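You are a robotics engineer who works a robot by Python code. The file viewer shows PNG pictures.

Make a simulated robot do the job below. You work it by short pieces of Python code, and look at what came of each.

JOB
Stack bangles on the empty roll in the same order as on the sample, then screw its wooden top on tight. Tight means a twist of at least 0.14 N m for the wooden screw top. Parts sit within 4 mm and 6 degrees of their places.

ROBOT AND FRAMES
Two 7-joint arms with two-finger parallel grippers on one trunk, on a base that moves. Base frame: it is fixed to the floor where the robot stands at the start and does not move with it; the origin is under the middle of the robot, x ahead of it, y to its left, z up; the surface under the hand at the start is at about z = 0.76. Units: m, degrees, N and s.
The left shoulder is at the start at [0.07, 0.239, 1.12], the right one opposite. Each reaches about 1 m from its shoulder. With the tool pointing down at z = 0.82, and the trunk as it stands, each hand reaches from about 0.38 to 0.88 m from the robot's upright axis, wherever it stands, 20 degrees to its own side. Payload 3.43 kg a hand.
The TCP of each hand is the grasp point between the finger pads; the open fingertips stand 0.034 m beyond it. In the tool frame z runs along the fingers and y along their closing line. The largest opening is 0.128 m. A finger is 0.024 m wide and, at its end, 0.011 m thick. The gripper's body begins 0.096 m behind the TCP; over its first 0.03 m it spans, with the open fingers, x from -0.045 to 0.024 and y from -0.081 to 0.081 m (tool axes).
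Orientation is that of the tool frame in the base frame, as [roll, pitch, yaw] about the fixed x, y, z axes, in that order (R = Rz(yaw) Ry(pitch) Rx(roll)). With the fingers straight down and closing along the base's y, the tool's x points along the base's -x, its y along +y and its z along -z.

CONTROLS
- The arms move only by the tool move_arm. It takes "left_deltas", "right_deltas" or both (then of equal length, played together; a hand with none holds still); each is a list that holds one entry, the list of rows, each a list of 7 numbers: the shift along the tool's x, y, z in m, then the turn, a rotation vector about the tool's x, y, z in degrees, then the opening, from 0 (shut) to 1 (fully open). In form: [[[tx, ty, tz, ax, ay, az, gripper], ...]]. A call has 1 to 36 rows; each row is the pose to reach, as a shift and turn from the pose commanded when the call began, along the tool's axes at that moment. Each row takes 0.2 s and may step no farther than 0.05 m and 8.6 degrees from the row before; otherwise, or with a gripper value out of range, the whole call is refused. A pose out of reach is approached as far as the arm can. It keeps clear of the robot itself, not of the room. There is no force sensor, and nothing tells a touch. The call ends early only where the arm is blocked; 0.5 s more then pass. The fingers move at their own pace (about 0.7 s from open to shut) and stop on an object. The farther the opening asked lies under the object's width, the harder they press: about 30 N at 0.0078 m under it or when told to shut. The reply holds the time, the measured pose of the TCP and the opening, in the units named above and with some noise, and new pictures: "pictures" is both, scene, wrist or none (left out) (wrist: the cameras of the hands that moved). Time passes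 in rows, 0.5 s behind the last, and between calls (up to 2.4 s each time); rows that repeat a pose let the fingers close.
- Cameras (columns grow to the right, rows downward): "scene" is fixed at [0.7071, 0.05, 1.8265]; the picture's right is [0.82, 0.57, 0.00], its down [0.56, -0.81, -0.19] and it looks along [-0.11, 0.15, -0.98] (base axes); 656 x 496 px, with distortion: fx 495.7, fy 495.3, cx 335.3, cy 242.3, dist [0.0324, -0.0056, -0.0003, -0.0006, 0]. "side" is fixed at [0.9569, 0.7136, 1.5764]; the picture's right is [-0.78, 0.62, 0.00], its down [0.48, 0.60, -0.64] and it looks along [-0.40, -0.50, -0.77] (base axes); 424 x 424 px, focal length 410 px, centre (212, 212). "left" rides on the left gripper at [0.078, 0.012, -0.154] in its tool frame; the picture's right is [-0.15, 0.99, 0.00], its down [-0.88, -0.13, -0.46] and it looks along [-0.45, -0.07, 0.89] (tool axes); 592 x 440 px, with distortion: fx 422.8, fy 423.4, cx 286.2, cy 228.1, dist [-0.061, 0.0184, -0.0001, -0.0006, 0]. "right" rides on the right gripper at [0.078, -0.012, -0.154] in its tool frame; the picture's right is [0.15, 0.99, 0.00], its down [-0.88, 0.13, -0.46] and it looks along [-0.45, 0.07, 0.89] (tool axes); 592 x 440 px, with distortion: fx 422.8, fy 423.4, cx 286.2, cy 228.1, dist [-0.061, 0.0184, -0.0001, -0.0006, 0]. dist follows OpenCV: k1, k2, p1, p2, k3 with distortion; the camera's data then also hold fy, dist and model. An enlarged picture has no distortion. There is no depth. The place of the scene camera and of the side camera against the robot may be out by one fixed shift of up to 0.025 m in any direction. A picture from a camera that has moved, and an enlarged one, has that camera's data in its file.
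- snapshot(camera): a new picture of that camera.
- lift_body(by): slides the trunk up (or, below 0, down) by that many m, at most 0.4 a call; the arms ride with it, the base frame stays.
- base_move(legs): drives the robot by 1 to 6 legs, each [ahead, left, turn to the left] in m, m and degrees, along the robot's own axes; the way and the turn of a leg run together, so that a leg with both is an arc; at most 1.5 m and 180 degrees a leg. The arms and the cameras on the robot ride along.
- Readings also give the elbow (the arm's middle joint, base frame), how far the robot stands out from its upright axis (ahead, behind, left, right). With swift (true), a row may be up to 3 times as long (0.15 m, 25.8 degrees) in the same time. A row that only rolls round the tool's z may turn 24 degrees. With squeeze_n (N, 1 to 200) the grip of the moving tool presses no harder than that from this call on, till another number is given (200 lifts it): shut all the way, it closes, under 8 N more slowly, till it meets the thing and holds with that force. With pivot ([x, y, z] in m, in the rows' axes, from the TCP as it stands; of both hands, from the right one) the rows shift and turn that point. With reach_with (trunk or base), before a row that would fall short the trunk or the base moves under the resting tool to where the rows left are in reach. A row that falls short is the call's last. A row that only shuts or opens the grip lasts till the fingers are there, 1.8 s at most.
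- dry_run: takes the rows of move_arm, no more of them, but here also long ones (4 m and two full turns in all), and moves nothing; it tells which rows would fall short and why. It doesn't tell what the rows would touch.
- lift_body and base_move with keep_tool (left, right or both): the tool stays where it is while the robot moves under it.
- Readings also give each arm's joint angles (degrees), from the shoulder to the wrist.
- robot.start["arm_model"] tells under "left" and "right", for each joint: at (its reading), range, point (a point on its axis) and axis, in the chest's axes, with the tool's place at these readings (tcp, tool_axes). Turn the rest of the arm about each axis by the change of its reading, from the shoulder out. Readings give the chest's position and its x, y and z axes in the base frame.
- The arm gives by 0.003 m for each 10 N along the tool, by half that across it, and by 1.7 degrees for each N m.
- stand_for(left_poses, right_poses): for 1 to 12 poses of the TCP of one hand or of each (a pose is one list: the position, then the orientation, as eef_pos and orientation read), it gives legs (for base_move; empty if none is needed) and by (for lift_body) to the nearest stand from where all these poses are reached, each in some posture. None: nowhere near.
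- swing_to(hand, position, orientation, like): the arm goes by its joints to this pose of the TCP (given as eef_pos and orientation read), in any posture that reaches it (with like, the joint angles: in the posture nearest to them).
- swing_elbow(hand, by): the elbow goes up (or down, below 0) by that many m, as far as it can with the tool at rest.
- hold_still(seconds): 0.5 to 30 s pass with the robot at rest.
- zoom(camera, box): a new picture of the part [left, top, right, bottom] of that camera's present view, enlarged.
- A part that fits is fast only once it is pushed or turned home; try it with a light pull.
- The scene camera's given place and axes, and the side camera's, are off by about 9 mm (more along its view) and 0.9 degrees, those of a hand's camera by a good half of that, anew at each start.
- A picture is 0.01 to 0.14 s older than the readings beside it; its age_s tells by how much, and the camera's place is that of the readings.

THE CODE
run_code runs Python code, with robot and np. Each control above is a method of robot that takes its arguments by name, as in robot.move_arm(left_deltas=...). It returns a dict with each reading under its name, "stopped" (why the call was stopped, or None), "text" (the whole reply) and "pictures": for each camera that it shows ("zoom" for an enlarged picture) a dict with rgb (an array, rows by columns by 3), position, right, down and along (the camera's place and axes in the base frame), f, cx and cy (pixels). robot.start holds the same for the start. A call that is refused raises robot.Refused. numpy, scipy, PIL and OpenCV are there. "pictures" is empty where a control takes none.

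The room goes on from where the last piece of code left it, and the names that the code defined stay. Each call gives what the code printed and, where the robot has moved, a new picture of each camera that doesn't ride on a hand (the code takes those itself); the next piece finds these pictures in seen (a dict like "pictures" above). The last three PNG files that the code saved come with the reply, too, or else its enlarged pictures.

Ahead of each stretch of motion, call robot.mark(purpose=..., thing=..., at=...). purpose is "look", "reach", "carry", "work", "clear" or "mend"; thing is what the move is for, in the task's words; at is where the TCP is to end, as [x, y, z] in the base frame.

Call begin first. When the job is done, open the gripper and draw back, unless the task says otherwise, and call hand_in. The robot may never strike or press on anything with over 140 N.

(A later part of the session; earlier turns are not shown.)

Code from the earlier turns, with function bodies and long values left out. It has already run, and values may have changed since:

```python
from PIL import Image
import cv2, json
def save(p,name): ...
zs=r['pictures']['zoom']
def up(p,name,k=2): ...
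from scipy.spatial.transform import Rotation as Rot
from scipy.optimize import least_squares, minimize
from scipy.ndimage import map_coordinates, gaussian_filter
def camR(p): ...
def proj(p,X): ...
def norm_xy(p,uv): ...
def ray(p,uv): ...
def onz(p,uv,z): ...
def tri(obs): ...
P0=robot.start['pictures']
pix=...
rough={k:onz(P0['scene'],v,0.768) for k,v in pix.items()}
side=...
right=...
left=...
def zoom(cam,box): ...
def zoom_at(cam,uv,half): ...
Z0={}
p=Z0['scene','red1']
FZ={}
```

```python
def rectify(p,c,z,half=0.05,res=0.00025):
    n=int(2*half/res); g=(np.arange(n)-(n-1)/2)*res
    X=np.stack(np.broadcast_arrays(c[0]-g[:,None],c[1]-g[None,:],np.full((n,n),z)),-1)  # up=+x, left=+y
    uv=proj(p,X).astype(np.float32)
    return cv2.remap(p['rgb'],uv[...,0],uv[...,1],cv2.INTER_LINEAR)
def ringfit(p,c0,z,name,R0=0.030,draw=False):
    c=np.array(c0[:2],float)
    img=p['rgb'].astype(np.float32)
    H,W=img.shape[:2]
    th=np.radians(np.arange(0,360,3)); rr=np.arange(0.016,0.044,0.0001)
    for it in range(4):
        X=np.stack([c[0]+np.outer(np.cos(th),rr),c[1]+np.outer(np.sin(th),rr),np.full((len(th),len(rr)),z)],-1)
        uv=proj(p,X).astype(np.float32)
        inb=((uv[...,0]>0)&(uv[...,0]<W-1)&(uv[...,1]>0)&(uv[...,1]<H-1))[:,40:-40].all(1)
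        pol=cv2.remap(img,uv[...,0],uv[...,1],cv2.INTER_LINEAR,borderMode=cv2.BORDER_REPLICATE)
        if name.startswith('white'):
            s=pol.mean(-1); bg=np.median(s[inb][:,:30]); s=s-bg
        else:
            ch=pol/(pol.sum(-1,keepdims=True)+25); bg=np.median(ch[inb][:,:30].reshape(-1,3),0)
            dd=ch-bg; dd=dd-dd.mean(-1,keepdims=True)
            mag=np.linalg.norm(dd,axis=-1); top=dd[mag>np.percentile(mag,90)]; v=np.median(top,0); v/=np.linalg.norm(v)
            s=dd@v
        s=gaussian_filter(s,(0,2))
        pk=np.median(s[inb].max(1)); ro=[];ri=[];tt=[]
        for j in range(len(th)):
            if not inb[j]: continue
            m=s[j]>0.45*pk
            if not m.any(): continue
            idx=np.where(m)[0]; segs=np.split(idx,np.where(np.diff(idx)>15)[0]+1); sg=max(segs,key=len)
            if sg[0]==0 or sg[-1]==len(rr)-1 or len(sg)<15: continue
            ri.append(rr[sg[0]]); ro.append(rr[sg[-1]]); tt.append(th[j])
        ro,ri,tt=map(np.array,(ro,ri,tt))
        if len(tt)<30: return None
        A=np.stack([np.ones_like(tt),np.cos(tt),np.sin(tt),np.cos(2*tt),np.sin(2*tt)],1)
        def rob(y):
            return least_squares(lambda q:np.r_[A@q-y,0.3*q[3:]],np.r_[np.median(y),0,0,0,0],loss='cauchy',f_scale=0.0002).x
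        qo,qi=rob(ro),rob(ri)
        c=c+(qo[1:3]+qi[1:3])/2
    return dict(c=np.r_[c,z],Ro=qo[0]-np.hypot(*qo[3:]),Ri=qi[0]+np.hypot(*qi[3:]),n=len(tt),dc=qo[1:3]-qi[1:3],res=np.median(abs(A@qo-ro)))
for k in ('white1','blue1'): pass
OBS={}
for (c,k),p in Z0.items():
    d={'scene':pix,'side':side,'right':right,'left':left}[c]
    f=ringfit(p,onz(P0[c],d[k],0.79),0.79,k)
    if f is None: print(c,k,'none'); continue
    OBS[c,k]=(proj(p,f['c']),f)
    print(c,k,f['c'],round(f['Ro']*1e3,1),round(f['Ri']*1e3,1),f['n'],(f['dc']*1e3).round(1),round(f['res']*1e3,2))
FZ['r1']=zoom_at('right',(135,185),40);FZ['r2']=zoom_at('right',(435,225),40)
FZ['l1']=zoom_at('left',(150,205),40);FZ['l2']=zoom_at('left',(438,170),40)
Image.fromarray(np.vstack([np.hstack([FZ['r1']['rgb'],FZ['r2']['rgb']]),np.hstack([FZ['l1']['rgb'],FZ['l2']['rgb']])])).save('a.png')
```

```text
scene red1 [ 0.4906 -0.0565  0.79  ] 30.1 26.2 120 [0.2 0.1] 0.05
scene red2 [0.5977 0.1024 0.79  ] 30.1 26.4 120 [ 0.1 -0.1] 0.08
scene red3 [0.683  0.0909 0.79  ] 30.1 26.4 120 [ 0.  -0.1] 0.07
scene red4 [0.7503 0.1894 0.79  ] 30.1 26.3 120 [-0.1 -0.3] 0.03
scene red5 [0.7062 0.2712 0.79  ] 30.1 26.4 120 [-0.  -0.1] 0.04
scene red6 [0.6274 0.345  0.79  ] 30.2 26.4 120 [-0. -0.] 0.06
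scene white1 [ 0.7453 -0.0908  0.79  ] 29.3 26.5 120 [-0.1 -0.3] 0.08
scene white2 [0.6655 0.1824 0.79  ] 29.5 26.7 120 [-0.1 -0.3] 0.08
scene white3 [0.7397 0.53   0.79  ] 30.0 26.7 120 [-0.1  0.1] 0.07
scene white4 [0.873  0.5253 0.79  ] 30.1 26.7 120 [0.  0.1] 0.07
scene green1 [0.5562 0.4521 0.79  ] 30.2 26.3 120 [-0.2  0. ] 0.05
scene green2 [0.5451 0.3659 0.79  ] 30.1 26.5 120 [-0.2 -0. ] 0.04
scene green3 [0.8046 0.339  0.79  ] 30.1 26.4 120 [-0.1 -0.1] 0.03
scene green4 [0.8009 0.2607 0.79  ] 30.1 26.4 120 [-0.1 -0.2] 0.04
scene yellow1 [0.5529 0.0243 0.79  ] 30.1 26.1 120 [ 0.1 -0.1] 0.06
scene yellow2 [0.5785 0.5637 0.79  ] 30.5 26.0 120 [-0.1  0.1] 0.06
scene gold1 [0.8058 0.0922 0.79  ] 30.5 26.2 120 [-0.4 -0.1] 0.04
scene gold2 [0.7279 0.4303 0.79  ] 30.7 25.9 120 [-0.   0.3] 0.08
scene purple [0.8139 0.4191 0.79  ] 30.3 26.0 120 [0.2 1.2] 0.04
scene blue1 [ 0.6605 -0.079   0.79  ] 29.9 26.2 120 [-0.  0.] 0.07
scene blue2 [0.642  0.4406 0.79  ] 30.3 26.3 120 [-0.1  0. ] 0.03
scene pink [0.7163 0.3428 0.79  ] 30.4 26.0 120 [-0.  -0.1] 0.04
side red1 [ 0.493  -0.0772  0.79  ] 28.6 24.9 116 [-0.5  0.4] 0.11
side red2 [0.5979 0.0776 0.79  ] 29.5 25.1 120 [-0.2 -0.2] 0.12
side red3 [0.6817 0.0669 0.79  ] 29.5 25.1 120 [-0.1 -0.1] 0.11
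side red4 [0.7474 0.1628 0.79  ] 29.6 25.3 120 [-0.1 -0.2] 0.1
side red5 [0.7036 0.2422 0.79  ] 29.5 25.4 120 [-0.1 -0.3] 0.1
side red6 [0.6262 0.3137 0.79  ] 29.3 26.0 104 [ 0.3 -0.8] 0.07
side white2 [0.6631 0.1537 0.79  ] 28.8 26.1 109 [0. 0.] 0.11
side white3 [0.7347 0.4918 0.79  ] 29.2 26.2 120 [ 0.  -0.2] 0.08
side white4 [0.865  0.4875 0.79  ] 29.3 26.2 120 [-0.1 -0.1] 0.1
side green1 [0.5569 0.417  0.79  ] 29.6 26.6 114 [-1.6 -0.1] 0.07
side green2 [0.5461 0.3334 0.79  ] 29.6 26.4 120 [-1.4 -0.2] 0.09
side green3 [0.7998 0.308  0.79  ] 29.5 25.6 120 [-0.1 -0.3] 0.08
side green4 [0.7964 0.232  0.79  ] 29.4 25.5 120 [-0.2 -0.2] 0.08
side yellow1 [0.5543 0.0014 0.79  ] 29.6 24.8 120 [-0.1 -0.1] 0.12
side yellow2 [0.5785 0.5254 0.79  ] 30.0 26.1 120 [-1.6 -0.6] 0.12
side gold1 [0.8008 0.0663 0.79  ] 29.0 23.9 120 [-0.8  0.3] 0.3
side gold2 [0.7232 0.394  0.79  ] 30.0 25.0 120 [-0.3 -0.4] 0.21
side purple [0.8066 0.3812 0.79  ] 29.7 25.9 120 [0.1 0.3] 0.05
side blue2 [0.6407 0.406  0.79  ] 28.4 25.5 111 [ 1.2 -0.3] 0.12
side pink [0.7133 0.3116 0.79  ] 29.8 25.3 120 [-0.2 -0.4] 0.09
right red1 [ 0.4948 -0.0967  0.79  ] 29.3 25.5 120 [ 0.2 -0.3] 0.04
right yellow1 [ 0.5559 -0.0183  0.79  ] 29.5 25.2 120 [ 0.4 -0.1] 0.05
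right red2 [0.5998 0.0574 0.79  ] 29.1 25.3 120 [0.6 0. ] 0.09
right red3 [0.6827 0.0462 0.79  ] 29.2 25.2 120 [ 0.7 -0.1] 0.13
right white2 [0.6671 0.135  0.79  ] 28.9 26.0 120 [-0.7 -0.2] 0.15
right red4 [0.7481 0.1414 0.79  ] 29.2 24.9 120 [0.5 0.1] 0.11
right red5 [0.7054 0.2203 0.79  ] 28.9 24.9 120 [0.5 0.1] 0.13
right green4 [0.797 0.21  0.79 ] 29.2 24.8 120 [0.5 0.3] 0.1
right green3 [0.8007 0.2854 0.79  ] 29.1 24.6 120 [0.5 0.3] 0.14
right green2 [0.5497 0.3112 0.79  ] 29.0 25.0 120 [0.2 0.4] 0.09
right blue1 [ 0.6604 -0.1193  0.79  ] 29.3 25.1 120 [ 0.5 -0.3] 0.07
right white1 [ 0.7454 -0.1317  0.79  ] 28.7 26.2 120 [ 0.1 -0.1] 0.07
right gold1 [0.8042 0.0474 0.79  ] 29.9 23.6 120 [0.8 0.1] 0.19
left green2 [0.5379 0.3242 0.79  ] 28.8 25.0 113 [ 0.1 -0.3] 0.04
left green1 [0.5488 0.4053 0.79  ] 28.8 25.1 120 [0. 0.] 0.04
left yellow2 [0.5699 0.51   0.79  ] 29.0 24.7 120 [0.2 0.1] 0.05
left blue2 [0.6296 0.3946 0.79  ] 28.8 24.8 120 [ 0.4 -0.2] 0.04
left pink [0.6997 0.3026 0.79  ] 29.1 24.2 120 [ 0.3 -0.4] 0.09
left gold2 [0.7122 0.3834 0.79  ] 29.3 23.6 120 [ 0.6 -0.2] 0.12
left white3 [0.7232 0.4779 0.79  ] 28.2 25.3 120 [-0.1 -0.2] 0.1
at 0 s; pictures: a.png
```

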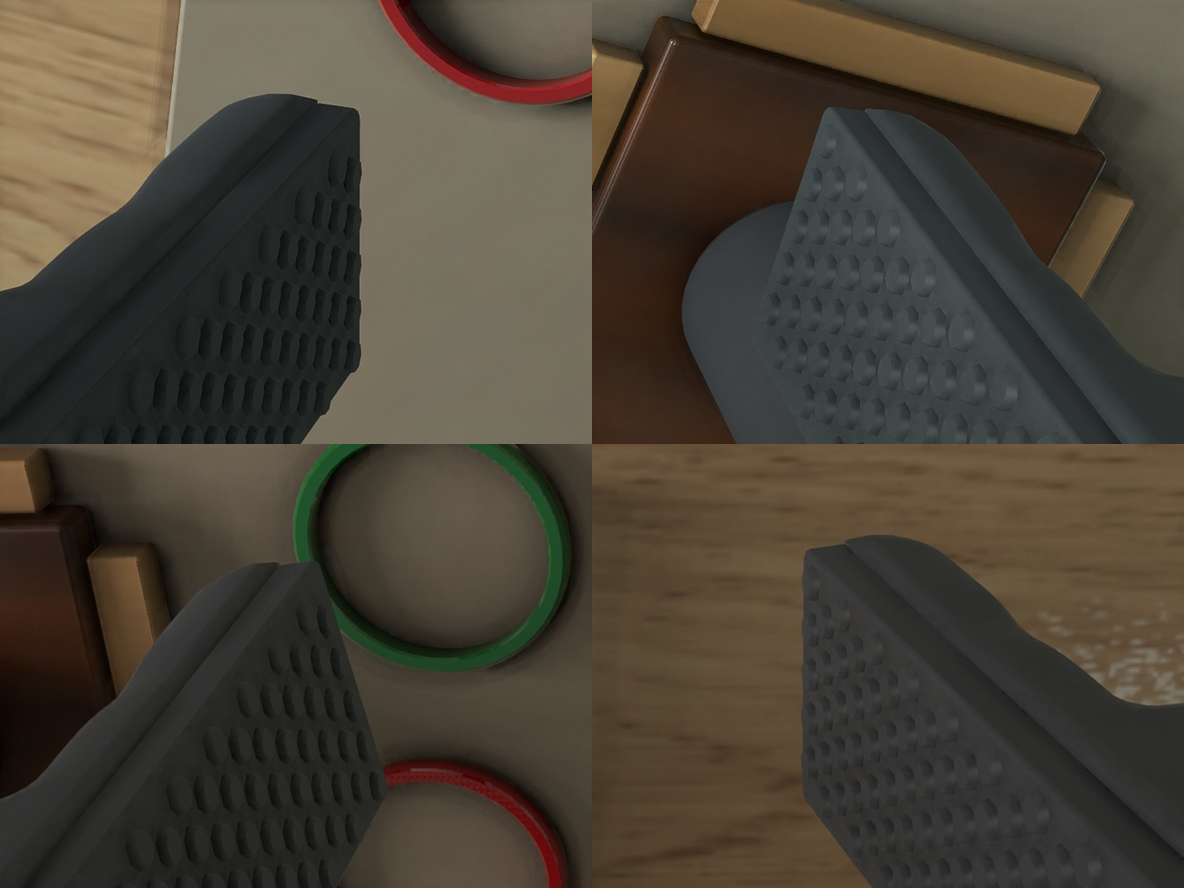

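```python
def Rof(o): return Rot.from_euler('xyz',o,degrees=True).as_matrix()
def poseof(r,h): return np.array(r[h+'_eef_pos'],float),Rof(r[h+'_orientation'])
def corr(p,q):
    # q: shift in camera axes (m) and turn in camera axes (rad)
    R=camR(p); R2=Rot.from_rotvec(q[3:6]).as_matrix().T@R
    d=dict(p); d['position']=p['position']+R.T@q[:3]; d['right'],d['down'],d['along']=R2; return d
S=robot.start
def tool2w(r,h,x):
    t,R=poseof(r,h); return t+R@np.asarray(x,float)
w=0.012
FOBS=[ # cam, picture, hand, tool point, pixel, sigma(px in zoom)
('right',FZ['r1'],'right',(w,-.064,.034),(359,108),4),('right',FZ['r1'],'right',(-w,-.064,.034),(358,367),6),
('right',FZ['r2'],'right',(w,.064,.034),(234,107),4),('right',FZ['r2'],'right',(-w,.064,.034),(162,334),6),
('left',FZ['l1'],'left',(w,-.064,.034),(318,118),4),('left',FZ['l1'],'left',(-w,-.064,.034),(385,351),6),
('left',FZ['l2'],'left',(w,.064,.034),(213,105),4),('left',FZ['l2'],'left',(-w,.064,.034),(213,351),6),
('side',FZ['side_r'],'right',(-w,-.064,.034),(247/2,527/2),2),('side',FZ['side_r'],'right',(w,-.064,.034),(312/2,499/2),2),
('side',FZ['side_r'],'right',(-w,.064,.034),(531/2,733/2),2),
('side',FZ['side_l'],'left',(-w,-.064,.034),(135/2,262/2),2),('side',FZ['side_l'],'left',(w,-.064,.034),(197/2,222/2),3),
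('side',FZ['side_l'],'left',(-w,.064,.034),(558/2,563/2),2),
('scene',FZ['scene_l'],'left',(-w,-.064,.034),(564/1.5,510/1.5),4),
('scene',FZ['scene_l'],'left',(w,-.074,.034),(425/1.5,484/1.5),6),('scene',FZ['scene_l'],'left',(-w,-.074,.034),(527/1.5,547/1.5),6)]
names=list(pix); cams=['scene','side','right','left']
wide={'gold1','gold2','purple'}
def unpack(x):
    Q={c:x[6*i:6*i+6] for i,c in enumerate(cams)}
    sh=x[24:27]; z0=x[27]; dz=x[28]
    pts={k:np.r_[x[29+2*i:31+2*i],z0+(dz if k in wide else 0)] for i,k in enumerate(names)}
    return Q,sh,pts
def resid(x,verbose=False):
    Q,sh,pts=unpack(x); r=[]
    for c in cams:
        if c in('scene','side'):
            s=camR(P0[c])@sh; r+=list((Q[c][:3]-s)/np.array([.005,.005,.009]))+list(Q[c][3:]/np.radians(.55))
        else: r+=list(Q[c][:3]/np.array([.003,.003,.005]))+list(Q[c][3:]/np.radians(.32))
    r+=list(sh/.014)+[(x[28]-.003)/.001]
    for (c,k),(uv,f) in OBS.items():
        p=corr(Z0[c,k],Q[c]); dist=np.linalg.norm(pts[k]-p['position'])
        sg=(0.0003+np.linalg.norm(f['dc'])*0.7)*p['f']/dist
        e=(proj(p,pts[k])-uv); r+=list(e/sg)
        if verbose and np.linalg.norm(e*dist/p['f'])>0.0006: print(c,k,(e*dist/p['f']*1e3).round(1))
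    for c,p,h,X,uv,sg in FOBS:
        e=proj(corr(p,Q[c]),tool2w(S,h,X))-uv; r+=list(e/sg)
        if verbose: print('F',c,h,X,e.round(1))
    return np.array(r)
x0=np.r_[np.zeros(27),0.79,0.003,np.concatenate([OBS['scene',k][1]['c'][:2] for k in names])]
sol=least_squares(resid,x0,loss='soft_l1',x_scale=0.01)
resid(sol.x,True); Q,sh,PTS=unpack(sol.x)
cov=np.linalg.inv(sol.jac.T@sol.jac); sd=np.sqrt(np.diag(cov))
for c in cams: print(c,Q[c][:3]*1e3,np.degrees(Q[c][3:]))
print('shift',sh,'z',sol.x[27],sd[27],'xy sd',sd[29:33])
for k in names: print(k,PTS[k])
```

```text
scene purple [-1.5  1.1]
side white2 [0.1 1.4]
side green1 [ 0.2 -0.6]
side yellow2 [-0.2 -1.5]
side blue2 [ 0.4 -0.7]
right white2 [-0.2 -1.1]
right blue1 [-0.5  0.5]
right gold1 [0.1 0.6]
left white3 [ 0.1 -1. ]
F right right (0.012, -0.064, 0.034) [1.2 0.6]
F right right (-0.012, -0.064, 0.034) [1.8 2.5]
F right right (0.012, 0.064, 0.034) [-0.1 -4.9]
F right right (-0.012, 0.064, 0.034) [-6.4  6.3]
F left left (0.012, -0.064, 0.034) [-2.3 -4.4]
F left left (-0.012, -0.064, 0.034) [4.4 0.4]
F left left (0.012, 0.064, 0.034) [ 0.1 -0.3]
F left left (-0.012, 0.064, 0.034) [-1.6  9.3]
F side right (-0.012, -0.064, 0.034) [-1.1 -0.2]
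F side right (0.012, -0.064, 0.034) [ 0.5 -0.2]
F side right (-0.012, 0.064, 0.034) [-1.6 -2.5]
F side left (-0.012, -0.064, 0.034) [1.5 1.6]
F side left (0.012, -0.064, 0.034) [2.3 1.5]
F side left (-0.012, 0.064, 0.034) [-1.4  0.3]
F scene left (-0.012, -0.064, 0.034) [-1.  -2.5]
F scene left (0.012, -0.074, 0.034) [-3.6 -3.2]
F scene left (-0.012, -0.074, 0.034) [2.5 1.6]
scene [-8.8944 16.5401 25.3271] [-1.1656 -0.878  -0.0341]
side [-6.0857  7.0553 15.8401] [ 0.4558 -0.2007  0.0895]
right [-0.7977 -6.558   4.7556] [ 0.154   0.4577 -0.1458]
left [-2.5107  0.0674  1.245 ] [-0.3167  0.2315 -0.1544]
shift [-0.0002 -0.0117 -0.0209] z 0.776537530416267 0.0011803099469413403 xy sd [0.0008 0.001  0.0008 0.0008]
red1 [ 0.4917 -0.0963  0.7765]
red2 [0.5975 0.0608 0.7765]
red3 [0.6816 0.05   0.7765]
red4 [0.7476 0.1469 0.7765]
red5 [0.7039 0.2268 0.7765]
red6 [0.6264 0.2985 0.7765]
white1 [ 0.7442 -0.1296  0.7765]
white2 [0.6641 0.1392 0.7765]
white3 [0.7357 0.4777 0.7765]
white4 [0.8656 0.4737 0.7765]
green1 [0.5568 0.4021 0.7765]
green2 [0.5459 0.3185 0.7765]
green3 [0.8002 0.2932 0.7765]
green4 [0.7968 0.2168 0.7765]
yellow1 [ 0.5534 -0.0163  0.7765]
yellow2 [0.5784 0.5099 0.7765]
gold1 [0.8021 0.0516 0.7791]
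gold2 [0.7244 0.3806 0.7791]
purple [0.8078 0.3683 0.7791]
blue1 [ 0.6597 -0.1181  0.7765]
blue2 [0.6406 0.3912 0.7765]
pink [0.7135 0.2966 0.7765]
at 0 s; pictures: none, as the robot has not moved
```

```python
def cz(cam,uv,half): 
    p=corr(zoom_at(cam,uv,half),Q[cam]); return p
A=cz('scene',(330,225),41); B=cz('side',(206,180),30); B2=cz('side',(207,215),35)
up(A,'a.png',1.5); up(B,'b.png',2); up(B2,'c.png',2)
```

```text
at 0 s; pictures: a.png, b.png, c.png
```

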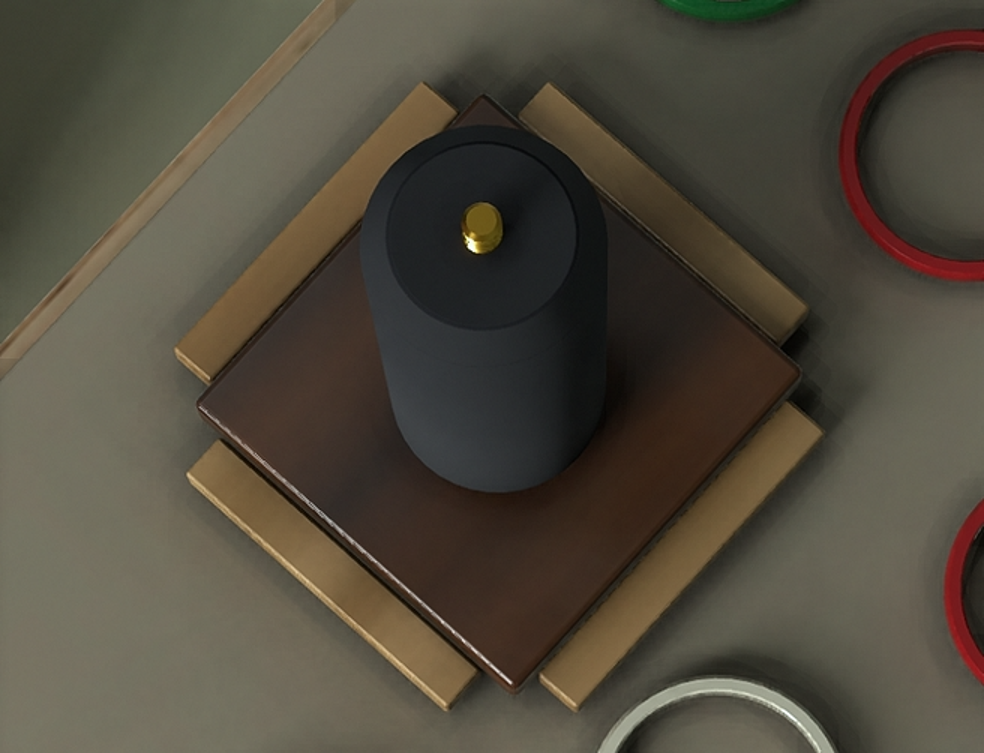

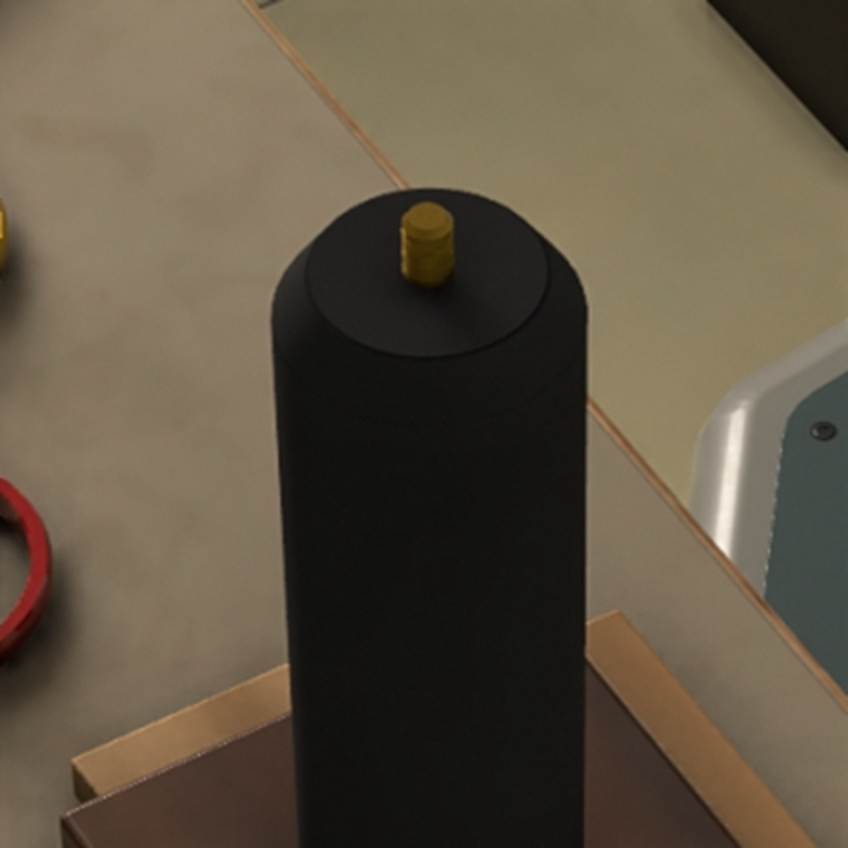

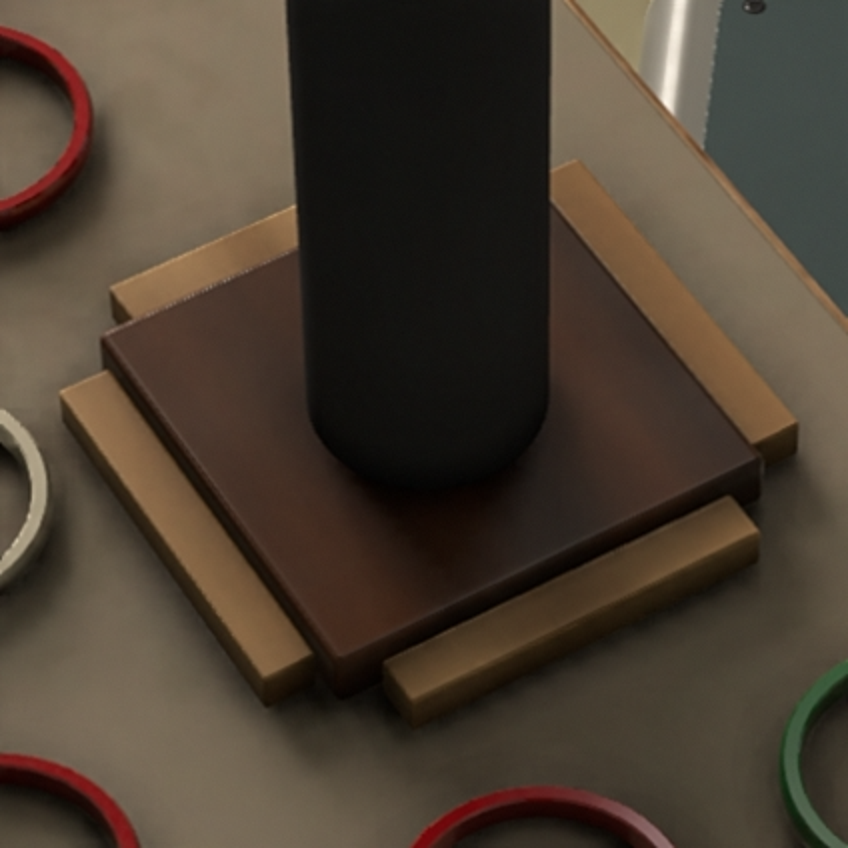

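```python
def T2(a,b): 
    X=tri([(A,np.array(a)/1.5),b]); return X,(proj(A,X)*1.5-a).round(1)
print('pin top',T2((483,218),(B,(428/2,216/2))))
print('roll top',T2((482,235),(B,(428/2,271/2))))
print('corner',T2((514,686),(B2,(104/2,337/2))),T2((800,371),(B2,(338/2,660/2))),T2((483,96),(B2,(761/2,459/2))))
print('cleat',T2((823,432),(B2,(267/2,680/2))),T2((578,708),(B2,(61/2,395/2))),T2((423,82),(B2,(797/2,423/2))))
Xt=T2((482,235),(B,(428/2,271/2)))[0]
print('top dia',np.linalg.norm(onz(A,(386/1.5,235/1.5),Xt[2])-onz(A,(578/1.5,235/1.5),Xt[2])))
print('roll dia',np.linalg.norm(onz(A,(361/1.5,245/1.5),Xt[2]-.012)-onz(A,(607/1.5,245/1.5),Xt[2]-.012)))
print('pin dia',np.linalg.norm(onz(A,(462/1.5,235/1.5),Xt[2])-onz(A,(503/1.5,235/1.5),Xt[2])))
C=cz('scene',(440,138),30); D=cz('side',(263,322),22); E=cz('scene',(333,370),41); F=cz('side',(90,155),30)
Image.fromarray(np.hstack([cv2.resize(C['rgb'],None,fx=1,fy=1)[:424],D['rgb']])).save('a.png')
Image.fromarray(np.hstack([E['rgb'][:424],F['rgb']])).save('b.png')
```

```text
pin top (array([0.57  , 0.191 , 0.9473]), array([0.3, 0.5]))
roll top (array([0.5698, 0.1904, 0.935 ]), array([0.2, 0.3]))
corner (array([0.6113, 0.1355, 0.7855]), array([-0.9, -1.5])) (array([0.6241, 0.232 , 0.7867]), array([-0.5, -0.8])) (array([0.5272, 0.2445, 0.7862]), array([-0.8, -1.5]))
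cleat (array([0.6359, 0.2242, 0.7818]), array([-0.8, -1.3])) (array([0.6257, 0.14  , 0.7818]), array([-1.2, -1.8])) (array([0.5134, 0.24  , 0.783 ]), array([-0.4, -0.8]))
top dia 0.03766812713094014
roll dia 0.04891382696657082
pin dia 0.00804368652180854
at 0 s; pictures: a.png, b.png
```

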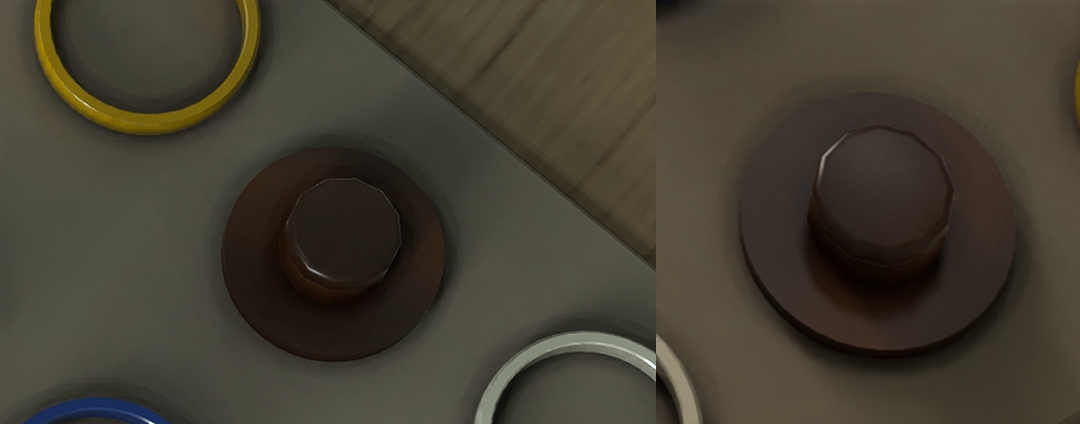

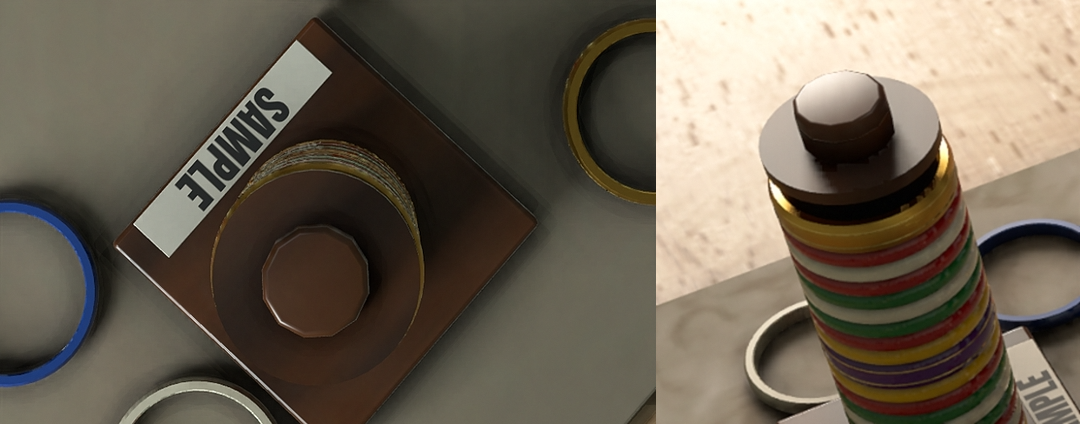

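```python
def T(o):
    X=tri(o); return X,[(proj(p,X)-uv).round(1) for p,uv in o]
print('knob top',T([(C,np.array((343,230))),(D,np.array((885-656,186)))]))
print('disc top',T([(C,np.array((333,253))),(D,np.array((878-656,221)))]))
kz=0.80
print('knob d',np.linalg.norm(onz(C,(286,230),kz)-onz(C,(401,230),kz)),'disc d',np.linalg.norm(onz(C,(222,253),.777)-onz(C,(445,253),.777)))
print('sample knob',T([(E,np.array((315,282))),(F,np.array((838-656,99)))]))
print('sample disc',T([(E,np.array((317,277))),(F,np.array((851-656,135)))]))
for uv in [(115,246),(316,17),(538,221)]: print(onz(E,uv,0.786))
# heights of the sample's bangles along its near edge, in the first enlarged side picture
pz=corr(zs,Q['side']); Xs=tri([(E,np.array((317,277))),(F,np.array((851-656,135)))])
dv=pz['position'][:2]-Xs[:2]; dv/=np.linalg.norm(dv)
zz=np.arange(0.775,0.95,0.0002); L=np.c_[np.tile(Xs[:2]+dv*0.0295,(len(zz),1)),zz]
uv=proj(pz,L).astype(np.float32); col=cv2.remap(pz['rgb'],uv[:,:1],uv[:,1:],cv2.INTER_LINEAR)[:,0].astype(float)
g=np.linalg.norm(np.gradient(gaussian_filter(col,(2,0)),axis=0),axis=1)
from scipy.signal import find_peaks
pk=find_peaks(g,height=1.5,distance=12)[0]; print(zz[pk]); print(np.diff(zz[pk])*1e3)
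```

```text
knob top (array([0.6528, 0.4846, 0.7912]), [array([-0.4, -0.8]), array([-1.1,  0.4])])
disc top (array([0.6531, 0.4849, 0.7754]), [array([-0.6, -1.1]), array([-1.5,  0.5])])
knob d 0.02942172790548029 disc d 0.058314000083181494
sample knob (array([ 0.7354, -0.0415,  0.9542]), [array([0.3, 0.5]), array([ 0.5, -0.1])])
sample disc (array([ 0.7353, -0.0414,  0.9391]), [array([-0.5, -0.7]), array([-0.8,  0.1])])
[ 0.6808 -0.0847  0.786 ]
[0.6929 0.0132 0.786 ]
[0.7899 0.0006 0.786 ]
[0.7868 0.7898 0.7956 0.8004 0.8046 0.807  0.8132 0.8194 0.8236 0.8262 0.8324 0.8364 0.8388 0.8428 0.8454 0.853  0.859  0.8636 0.8672 0.8698 0.8738 0.8764
 0.8798 0.8828 0.889  0.8956 0.8992 0.902  0.9084 0.9136 0.9164 0.9222 0.9268 0.9356 0.9404]
[3.  5.8 4.8 4.2 2.4 6.2 6.2 4.2 2.6 6.2 4.  2.4 4.  2.6 7.6 6.  4.6 3.6 2.6 4.  2.6 3.4 3.  6.2 6.6 3.6 2.8 6.4 5.2 2.8 5.8 4.6 8.8 4.8]
at 0 s; pictures: none, as the robot has not moved
```

```python
PL=corr(P0['left'],Q['left']); PR=corr(P0['right'],Q['right']); PS=corr(P0['scene'],Q['scene']); PD=corr(P0['side'],Q['side'])
print('table edge',onz(PL,(300,124),0.765),onz(PL,(500,122),0.765),onz(PL,(50,129),0.765),onz(PR,(60,38),0.765),onz(PR,(500,178),0.765))
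print('base front',tri([(PS,(256,232)),(PD,(226,180))]), onz(PS,(256,232),0.2),onz(PS,(222,282),0.2),onz(PS,(238,168),0.2))
for k in ['white4','white1','red1','green2']:
    print(k,{a:b for a,b in robot.stand_for(left_poses=[list(PTS[k][:2])+[0.807,180,0,180]]).items() if a!='pictures'})
pl=[list(PTS[k][:2])+[0.807,180,0,y] for k,y in(('white4',180),('white1',270),('red1',180),('green2',180),('gold1',225),('yellow2',180))]+[[0.57,0.19,1.0,180,0,180],[0.57,0.19,0.86,180,0,180]]
print(robot.stand_for(left_poses=pl))
up(zoom('scene',[130,110,330,330]),'a.png',1.5)
up(zoom('side',[290,0,424,200]),'b.png',2)
up(zoom('side',[140,0,270,100]),'c.png',2)
```

```text
table edge [0.5018 0.4736 0.765 ] [0.5305 0.7006 0.765 ] [0.4645 0.1882 0.765 ] [ 0.4133 -0.2176  0.765 ] [0.488  0.2705 0.765 ]
base front [0.4335 0.0957 0.7381] [0.2989 0.1244 0.2   ] [ 0.3056 -0.0707  0.2   ] [0.1201 0.267  0.2   ]
white4 {'stopped': None, 'text': 'legs: [[0.225, 0.075, 0.0]]\nby: 0.0', 'legs': [[0.225, 0.075, 0.0]], 'by': 0.0}
white1 {'stopped': None, 'text': 'legs: [[0.15, -0.075, 0.0]]\nby: 0.0', 'legs': [[0.15, -0.075, 0.0]], 'by': 0.0}
red1 {'stopped': None, 'text': 'legs: []\nby: 0.0', 'legs': [], 'by': 0.0}
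green2 {'stopped': None, 'text': 'legs: []\nby: 0.0', 'legs': [], 'by': 0.0}
{'stopped': None, 'text': 'legs: [[0.15, 0.0, 0.0]]\nby: 0.0', 'legs': [[0.15, 0.0, 0.0]], 'by': 0.0, 'pictures': {}}
at 0 s; pictures: scene, side, a.png, b.png, c.png
```

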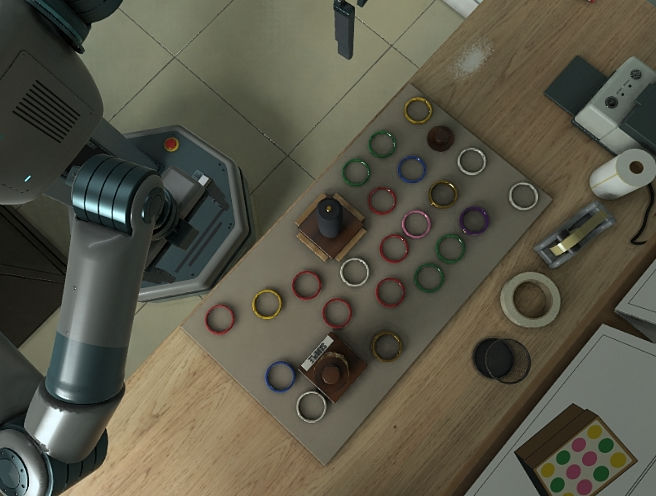

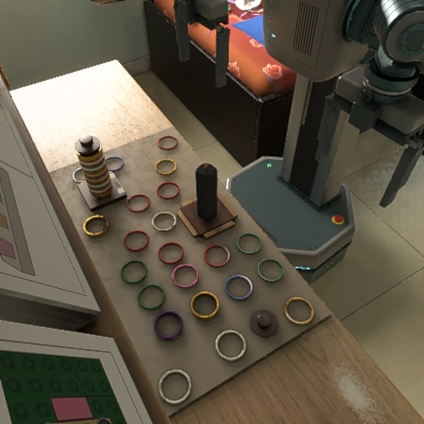

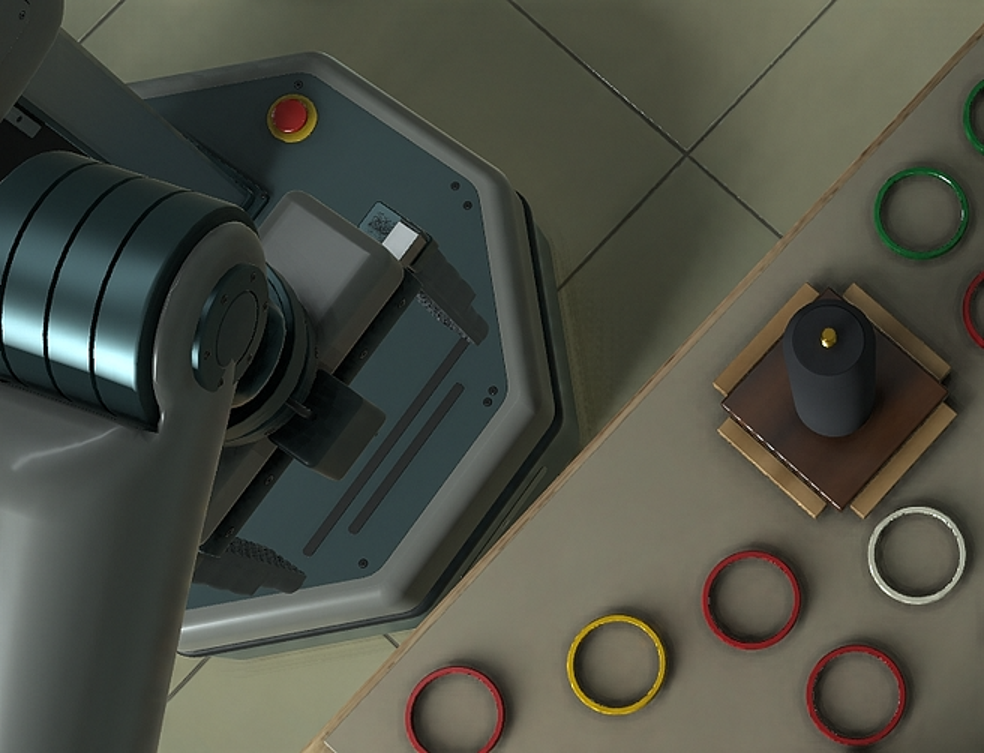

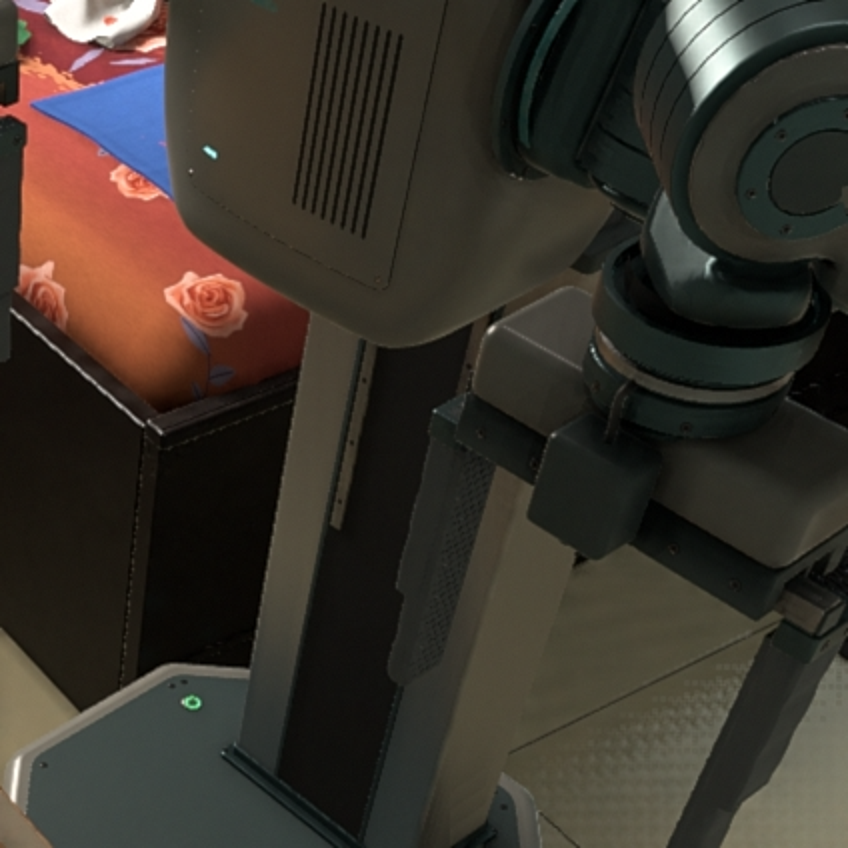

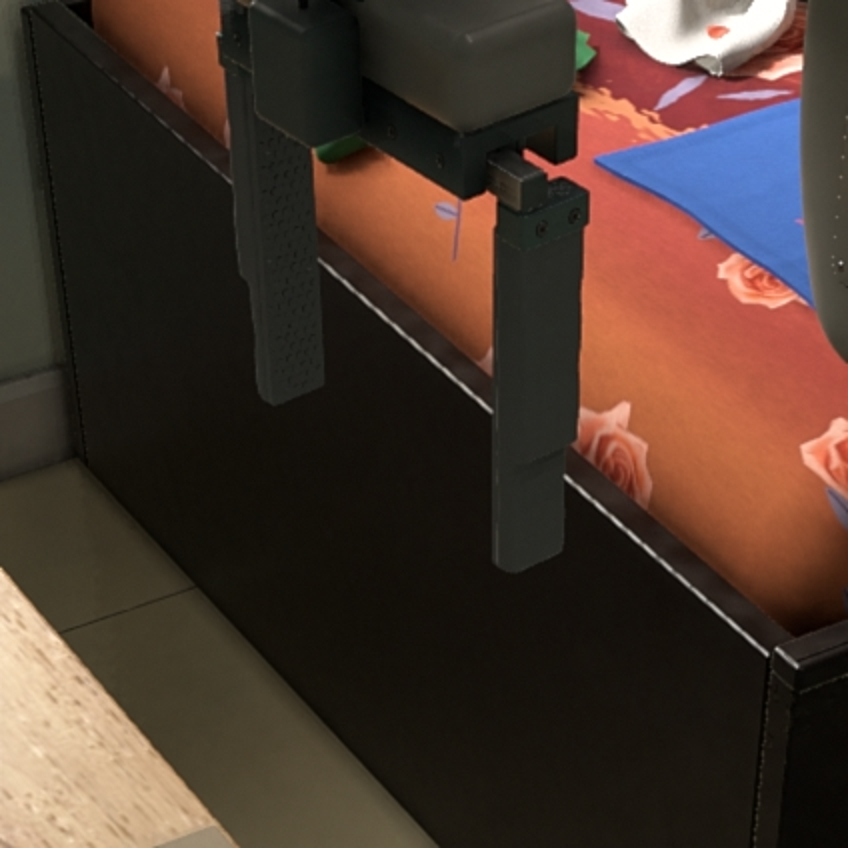

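```python
print('estop',tri([(PS,(171,144)),(PD,(338,219))]),'table corner',onz(PD,(118,60),0.765),onz(PD,(10,90),0.765))
print('floor seen under table',onz(PR,(250,93),0),onz(PR,(420,140),0),onz(PL,(100,126),0),'leg foot',onz(PL,(480,78),0))
ROLL=np.array([0.570,0.1905]); SAMP=np.array([0.7353,-0.0414]); CAP=np.array([0.653,0.4848])
def boxdist(pt,c,yaw,xr,yr):
    a=np.radians(yaw); d=np.asarray(pt)[...,:2]-c; x=d[...,0]*np.cos(a)+d[...,1]*np.sin(a); y=d[...,0]*np.sin(a)-d[...,1]*np.cos(a)
    return np.hypot(np.maximum(np.maximum(xr[0]-x,x-xr[1]),0),np.maximum(np.maximum(yr[0]-y,y-yr[1]),0))
def square(c,h,a):
    t=np.linspace(-h,h,60); P=np.concatenate([np.c_[t,0*t+h],np.c_[t,0*t-h],np.c_[0*t+h,t],np.c_[0*t-h,t]]); a=np.radians(a)
    return c+P@np.array([[np.cos(a),np.sin(a)],[-np.sin(a),np.cos(a)]])
EDGE=np.r_[square(np.array([0.5693,0.190]),0.062,-7.4),square(SAMP,0.05,-7.4)]
def clear(k,yaw,left,op=0.073):
    c=PTS[k][:2]; f=1
    for yr in((op/2,op/2+.012),(-op/2-.012,-op/2)):
        for j in left:
            if j!=k: f=min(f,boxdist(PTS[j],c,yaw,(-.012,.012),yr)-.030)
        f=min(f,boxdist(CAP,c,yaw,(-.012,.012),yr)-.030,boxdist(EDGE,c,yaw,(-.012,.012),yr).min())
    b=1
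    for o in(ROLL,SAMP):
        b=min(b,boxdist(o,c,yaw,(-.045,.026),(-.081,.081))-.031,boxdist(o,c,yaw,(0,.105),(-.02,.045))-.031)
    return f,b
SEQ=['gold2','red6','white3','red5','green1','white2','green2','red4','yellow2','purple','yellow1','red2','green3','white4','green4','red3','white1','red1','gold1']
left_=list(names)
for k in SEQ:
    print(k.ljust(8),' '.join('%d:%d/%d'%(y,*(np.array(clear(k,y,left_))*1e3).clip(-9,99)) for y in range(110,291,10)))
    left_.remove(k)
rs=[robot.snapshot(camera='left') for _ in range(4)]
print([ (r.get('left_eef_pos'),r.get('left_orientation'),r['pictures']['left']['position']) for r in rs])
```

```text
estop [-0.0822  0.1999  0.27  ] table corner [ 0.3657 -0.6058  0.765 ] [ 0.7481 -0.666   0.765 ]
floor seen under table [ 0.5699 -0.0634  0.    ] [0.6256 0.4467 0.    ] [ 0.6048 -0.1171  0.    ] leg foot [0.6262 0.9963 0.    ]
gold2    110:7/99 120:13/99 130:17/99 140:10/99 150:6/99 160:4/99 170:6/99 180:5/99 190:5/99 200:7/99 210:13/99 220:16/99 230:9/99 240:5/99 250:4/99 260:5/99 270:4/99 280:4/99 290:7/99
red6     110:8/7 120:12/-1 130:9/0 140:5/6 150:3/9 160:3/8 170:3/5 180:3/9 190:3/19 200:4/31 210:7/14 220:11/-3 230:5/-9 240:3/-9 250:4/-9 260:4/-9 270:3/-9 280:4/-1 290:8/13
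white3   110:5/99 120:10/99 130:17/99 140:25/99 150:33/99 160:39/99 170:46/99 180:46/99 190:39/99 200:33/99 210:26/99 220:17/99 230:10/99 240:5/99 250:3/99 260:4/99 270:4/99 280:3/99 290:5/99
red5     110:15/26 120:13/22 130:5/24 140:-2/31 150:-7/42 160:-9/29 170:-8/13 180:-8/2 190:-9/2 200:-4/2 210:2/-1 220:10/-6 230:11/4 240:15/21 250:13/31 260:14/24 270:14/22 280:13/26 290:15/26
green1   110:7/99 120:13/99 130:17/99 140:10/93 150:5/88 160:4/89 170:5/94 180:5/99 190:4/98 200:7/95 210:13/97 220:17/99 230:10/99 240:5/89 250:4/79 260:5/74 270:5/75 280:4/74 290:7/68
white2   110:0/19 120:0/4 130:0/-9 140:7/-9 150:14/-9 160:15/-9 170:11/-9 180:11/-9 190:12/-9 200:5/4 210:0/0 220:0/-8 230:0/-6 240:0/-4 250:0/-6 260:0/-9 270:0/-9 280:0/-9 290:0/4
green2   110:33/52 120:25/46 130:18/37 140:15/24 150:13/12 160:12/6 170:13/9 180:12/16 190:12/18 200:13/16 210:16/14 220:20/18 230:26/28 240:32/33 250:40/15 260:48/0 270:46/-7 280:40/-5 290:33/-7
red4     110:12/72 120:7/81 130:5/66 140:6/53 150:6/46 160:5/45 170:7/46 180:12/41 190:20/37 200:28/42 210:31/54 220:30/71 230:30/68 240:33/59 250:38/51 260:35/51 270:27/52 280:19/47 290:12/43
yellow2  110:9/99 120:17/99 130:25/99 140:31/99 150:38/99 160:45/99 170:40/99 180:33/99 190:27/99 200:19/99 210:11/99 220:4/99 230:0/99 240:-1/99 250:0/99 260:0/99 270:0/99 280:2/99 290:9/99
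purple   110:26/99 120:19/99 130:11/99 140:3/99 150:-2/99 160:-4/99 170:-3/99 180:-3/99 190:-4/99 200:-1/99 210:4/99 220:12/99 230:20/99 240:27/99 250:33/99 260:40/99 270:39/99 280:32/99 290:26/99
yellow1  110:19/59 120:13/62 130:9/69 140:9/80 150:10/92 160:9/91 170:9/94 180:13/94 190:19/89 200:26/84 210:34/73 220:41/64 230:48/60 240:54/61 250:48/67 260:41/71 270:35/69 280:26/67 290:19/69
red2     110:7/-4 120:13/-9 130:19/-9 140:15/5 150:13/22 160:12/23 170:13/17 180:12/17 190:12/20 200:13/19 210:16/14 220:17/8 230:10/12 240:6/23 250:4/36 260:6/46 270:5/53 280:5/56 290:7/52
green3   110:7/99 120:12/99 130:14/99 140:6/99 150:0/99 160:-3/99 170:-2/99 180:-2/99 190:-3/99 200:-1/99 210:3/99 220:10/99 230:15/99 240:10/99 250:6/99 260:7/99 270:8/99 280:6/99 290:7/99
white4   110:99/99 120:99/99 130:99/99 140:99/99 150:99/99 160:99/99 170:99/99 180:99/99 190:99/99 200:99/99 210:99/99 220:99/99 230:99/99 240:99/99 250:99/99 260:99/99 270:99/99 280:99/99 290:99/99
green4   110:61/99 120:68/99 130:75/99 140:77/99 150:70/99 160:63/97 170:55/91 180:47/90 190:41/91 200:37/86 210:35/83 220:36/86 230:36/96 240:35/99 250:36/99 260:40/99 270:46/99 280:53/99 290:61/99
red3     110:39/28 120:36/29 130:30/28 140:24/23 150:17/16 160:11/5 170:4/-7 180:0/-9 190:0/-9 200:0/-7 210:0/-6 220:0/-7 230:0/-9 240:3/-2 250:11/10 260:19/17 270:26/2 280:33/-9 290:39/-9
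white1   110:6/-9 120:0/-9 130:0/-9 140:0/-9 150:0/-5 160:0/-9 170:0/-9 180:0/-9 190:0/-9 200:0/-9 210:0/-9 220:0/-9 230:0/-9 240:6/-4 250:5/3 260:6/9 270:6/12 280:5/12 290:6/9
red1     110:91/99 120:95/99 130:99/99 140:99/99 150:99/99 160:99/99 170:99/99 180:99/99 190:99/99 200:99/99 210:99/99 220:97/99 230:93/99 240:90/99 250:89/99 260:90/99 270:89/99 280:89/99 290:91/99
gold1    110:17/-7 120:11/-7 130:6/-1 140:3/2 150:1/1 160:1/-1 170:2/1 180:1/11 190:7/24 200:15/13 210:22/-3 220:28/-9 230:35/-9 240:42/-9 250:47/-9 260:40/-9 270:32/-9 280:24/5 290:17/9
[(None, None, array([0.3862, 0.4772, 1.2428])), (None, None, array([0.3862, 0.4772, 1.2428])), (None, None, array([0.3862, 0.4772, 1.2428])), (None, None, array([0.3862, 0.4772, 1.2428]))]
at 0 s; pictures: none, as the robot has not moved
```

```python
robot.mark(purpose='reach',thing='bangles (stand within reach of all)',at=[0.613,0.465,1.087])
r=robot.base_move(legs=[[0.15,0,0]])
print(r['text'])
LAST=r
```

```text
clock: 1.9
left_eef_pos: [0.6157, 0.464, 1.0863]
left_orientation: [-179.9, -0.2, 179.9]
left_grip_width: 0.1279
left_joint angles: [107.9, 73.2, -77.6, 110.7, 106.5, -115.3, 41.8]
left_elbow: [0.3679, 0.6413, 1.1749]
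right_eef_pos: [0.5935, 0.0094, 1.0694]
right_orientation: [-179.9, -0.2, 180.0]
right_grip_width: 0.128
right_joint angles: [93.9, 10.8, -62.8, 113.0, -74.6, 113.9, -73.6]
right_elbow: [0.6439, -0.2934, 1.1661]
trunk travel left (down, up): [-0.6, 0.34]
robot x, y, heading: [0.1483, 0.0003, 0.0]
stands out: [0.57, 0.299, 0.718, 0.366]
chest position: [0.156, 0.0028, 1.1199]
chest axes: [[1.0, -0.0019, -0.0045], [0.0019, 1.0, -0.0018], [0.0045, 0.0018, 1.0]]
at 2 s; pictures: scene, side
```

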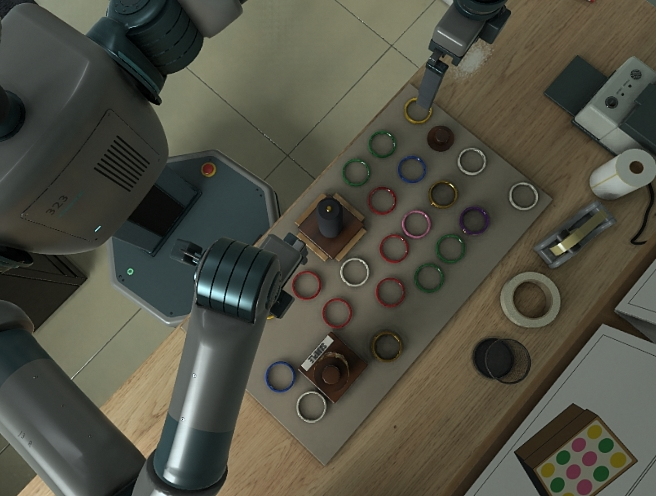

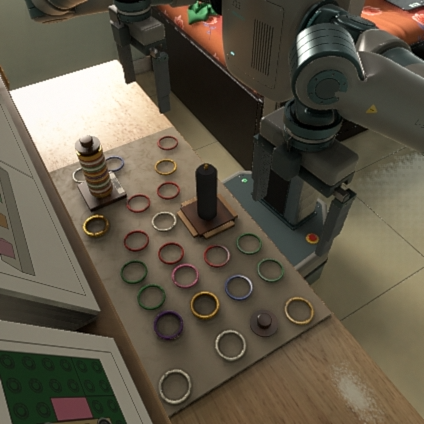

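```python
VIEWS=[]   # left camera views: dict(pic, obs={name:(zoom,uv,fit)})
ONMAT=list(names)
def occluded(r,p,X):
    # is any of the points X hidden by the left hand's fingers or body, the roll or the sample?
    t,R=poseof(r,'left'); w=r['left_grip_width']/2
    s=np.linspace(0.02,1,90)[:,None,None]; L=p['position']+(X[None]-p['position'])*s
    T=(L-t)@R
    fing=(abs(T[...,0])<.0135)&(abs(T[...,1])>w-.001)&(abs(T[...,1])<w+np.where(T[...,2]>0,.013,.02))&(T[...,2]<.036)&(T[...,2]>-.1)
    body=(abs(T[...,0])<.025)&(abs(T[...,1])<.081)&(T[...,2]<-.094)
    cyl=np.zeros_like(fing)
    for o in(ROLL,SAMP): cyl|=(np.linalg.norm(L[...,:2]-o,axis=-1)<.031)&(L[...,2]<.955)
    return (fing|body|cyl).any(0)
circ=np.c_[np.cos(np.radians(np.arange(0,360,10))),np.sin(np.radians(np.arange(0,360,10))),np.zeros(36)]
def zoom_pts(cam,p,X,pad=4):
    uv=proj(p,X); c=(uv.min(0)+uv.max(0))/2; e=(uv.max(0)-uv.min(0))/2+pad
    half=min(max(e[1],e[0]*440/592,37),219)
    return zoom_at(cam,c,half)
def observe(r,only=None):
    p0=robot.snapshot(camera='left')['pictures']['left']; p=corr(p0,Q['left']); obs={}
    for k in ONMAT:
        if only and k not in only: continue
        X=PTS[k]+circ*0.031; 
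        if ((X-p['position'])@p['along']).min()<0.05: continue
        uv=proj(p,X)
        if uv.min()<8 or uv[:,0].max()>584 or uv[:,1].max()>432: continue
        if occluded(r,p,X).mean()>0.0: continue
        z0=zoom_pts('left',p,PTS[k]+circ*0.044); z=corr(z0,Q['left'])
        f=ringfit(z,PTS[k],PTS[k][2],k)
        if f is None or f['n']<105 or f['res']>0.0003 or np.linalg.norm(f['c']-PTS[k])>0.006: continue
        obs[k]=({a:b for a,b in z0.items() if a!='rgb'},proj(z,f['c']),f)
        print(' ',k,((f['c']-PTS[k])[:2]*1e3).round(1),'Ro %.1f Ri %.1f'%(f['Ro']*1e3,f['Ri']*1e3),f['n'],(f['dc']*1e3).round(1))
    VIEWS.append(dict(pic=p0,obs=obs,r={a:b for a,b in r.items() if a!='pictures'})); return p
p=observe(LAST); save(p,'a.png')
up(zoom('scene',[165,215,325,335]),'b.png',1.5)
```

```text
red6 [1.4 0.8] Ro 29.6 Ri 25.7 120 [ 0.1 -0.3]
  white3 [2.1 0.7] Ro 29.3 Ri 26.1 120 [-0.2 -0.1]
  white4 [2.2 0.7] Ro 29.3 Ri 26.2 120 [-0.6 -0.1]
  green1 [1.6 0.5] Ro 29.5 Ri 26.0 120 [-0.2  0.3]
  green2 [1.6 0.3] Ro 29.5 Ri 25.9 120 [-0.1  0.4]
  yellow2 [1.5 0.8] Ro 29.6 Ri 25.8 120 [-0.2  0. ]
  gold2 [1.4 0.8] Ro 30.1 Ri 25.0 120 [ 0.6 -0.3]
  purple [2.7 1.6] Ro 29.7 Ri 24.8 120 [ 2.6 -0.9]
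  blue2 [1.6 0.6] Ro 29.6 Ri 25.9 120 [-0.2  0.2]
at 2 s; pictures: a.png, b.png
```

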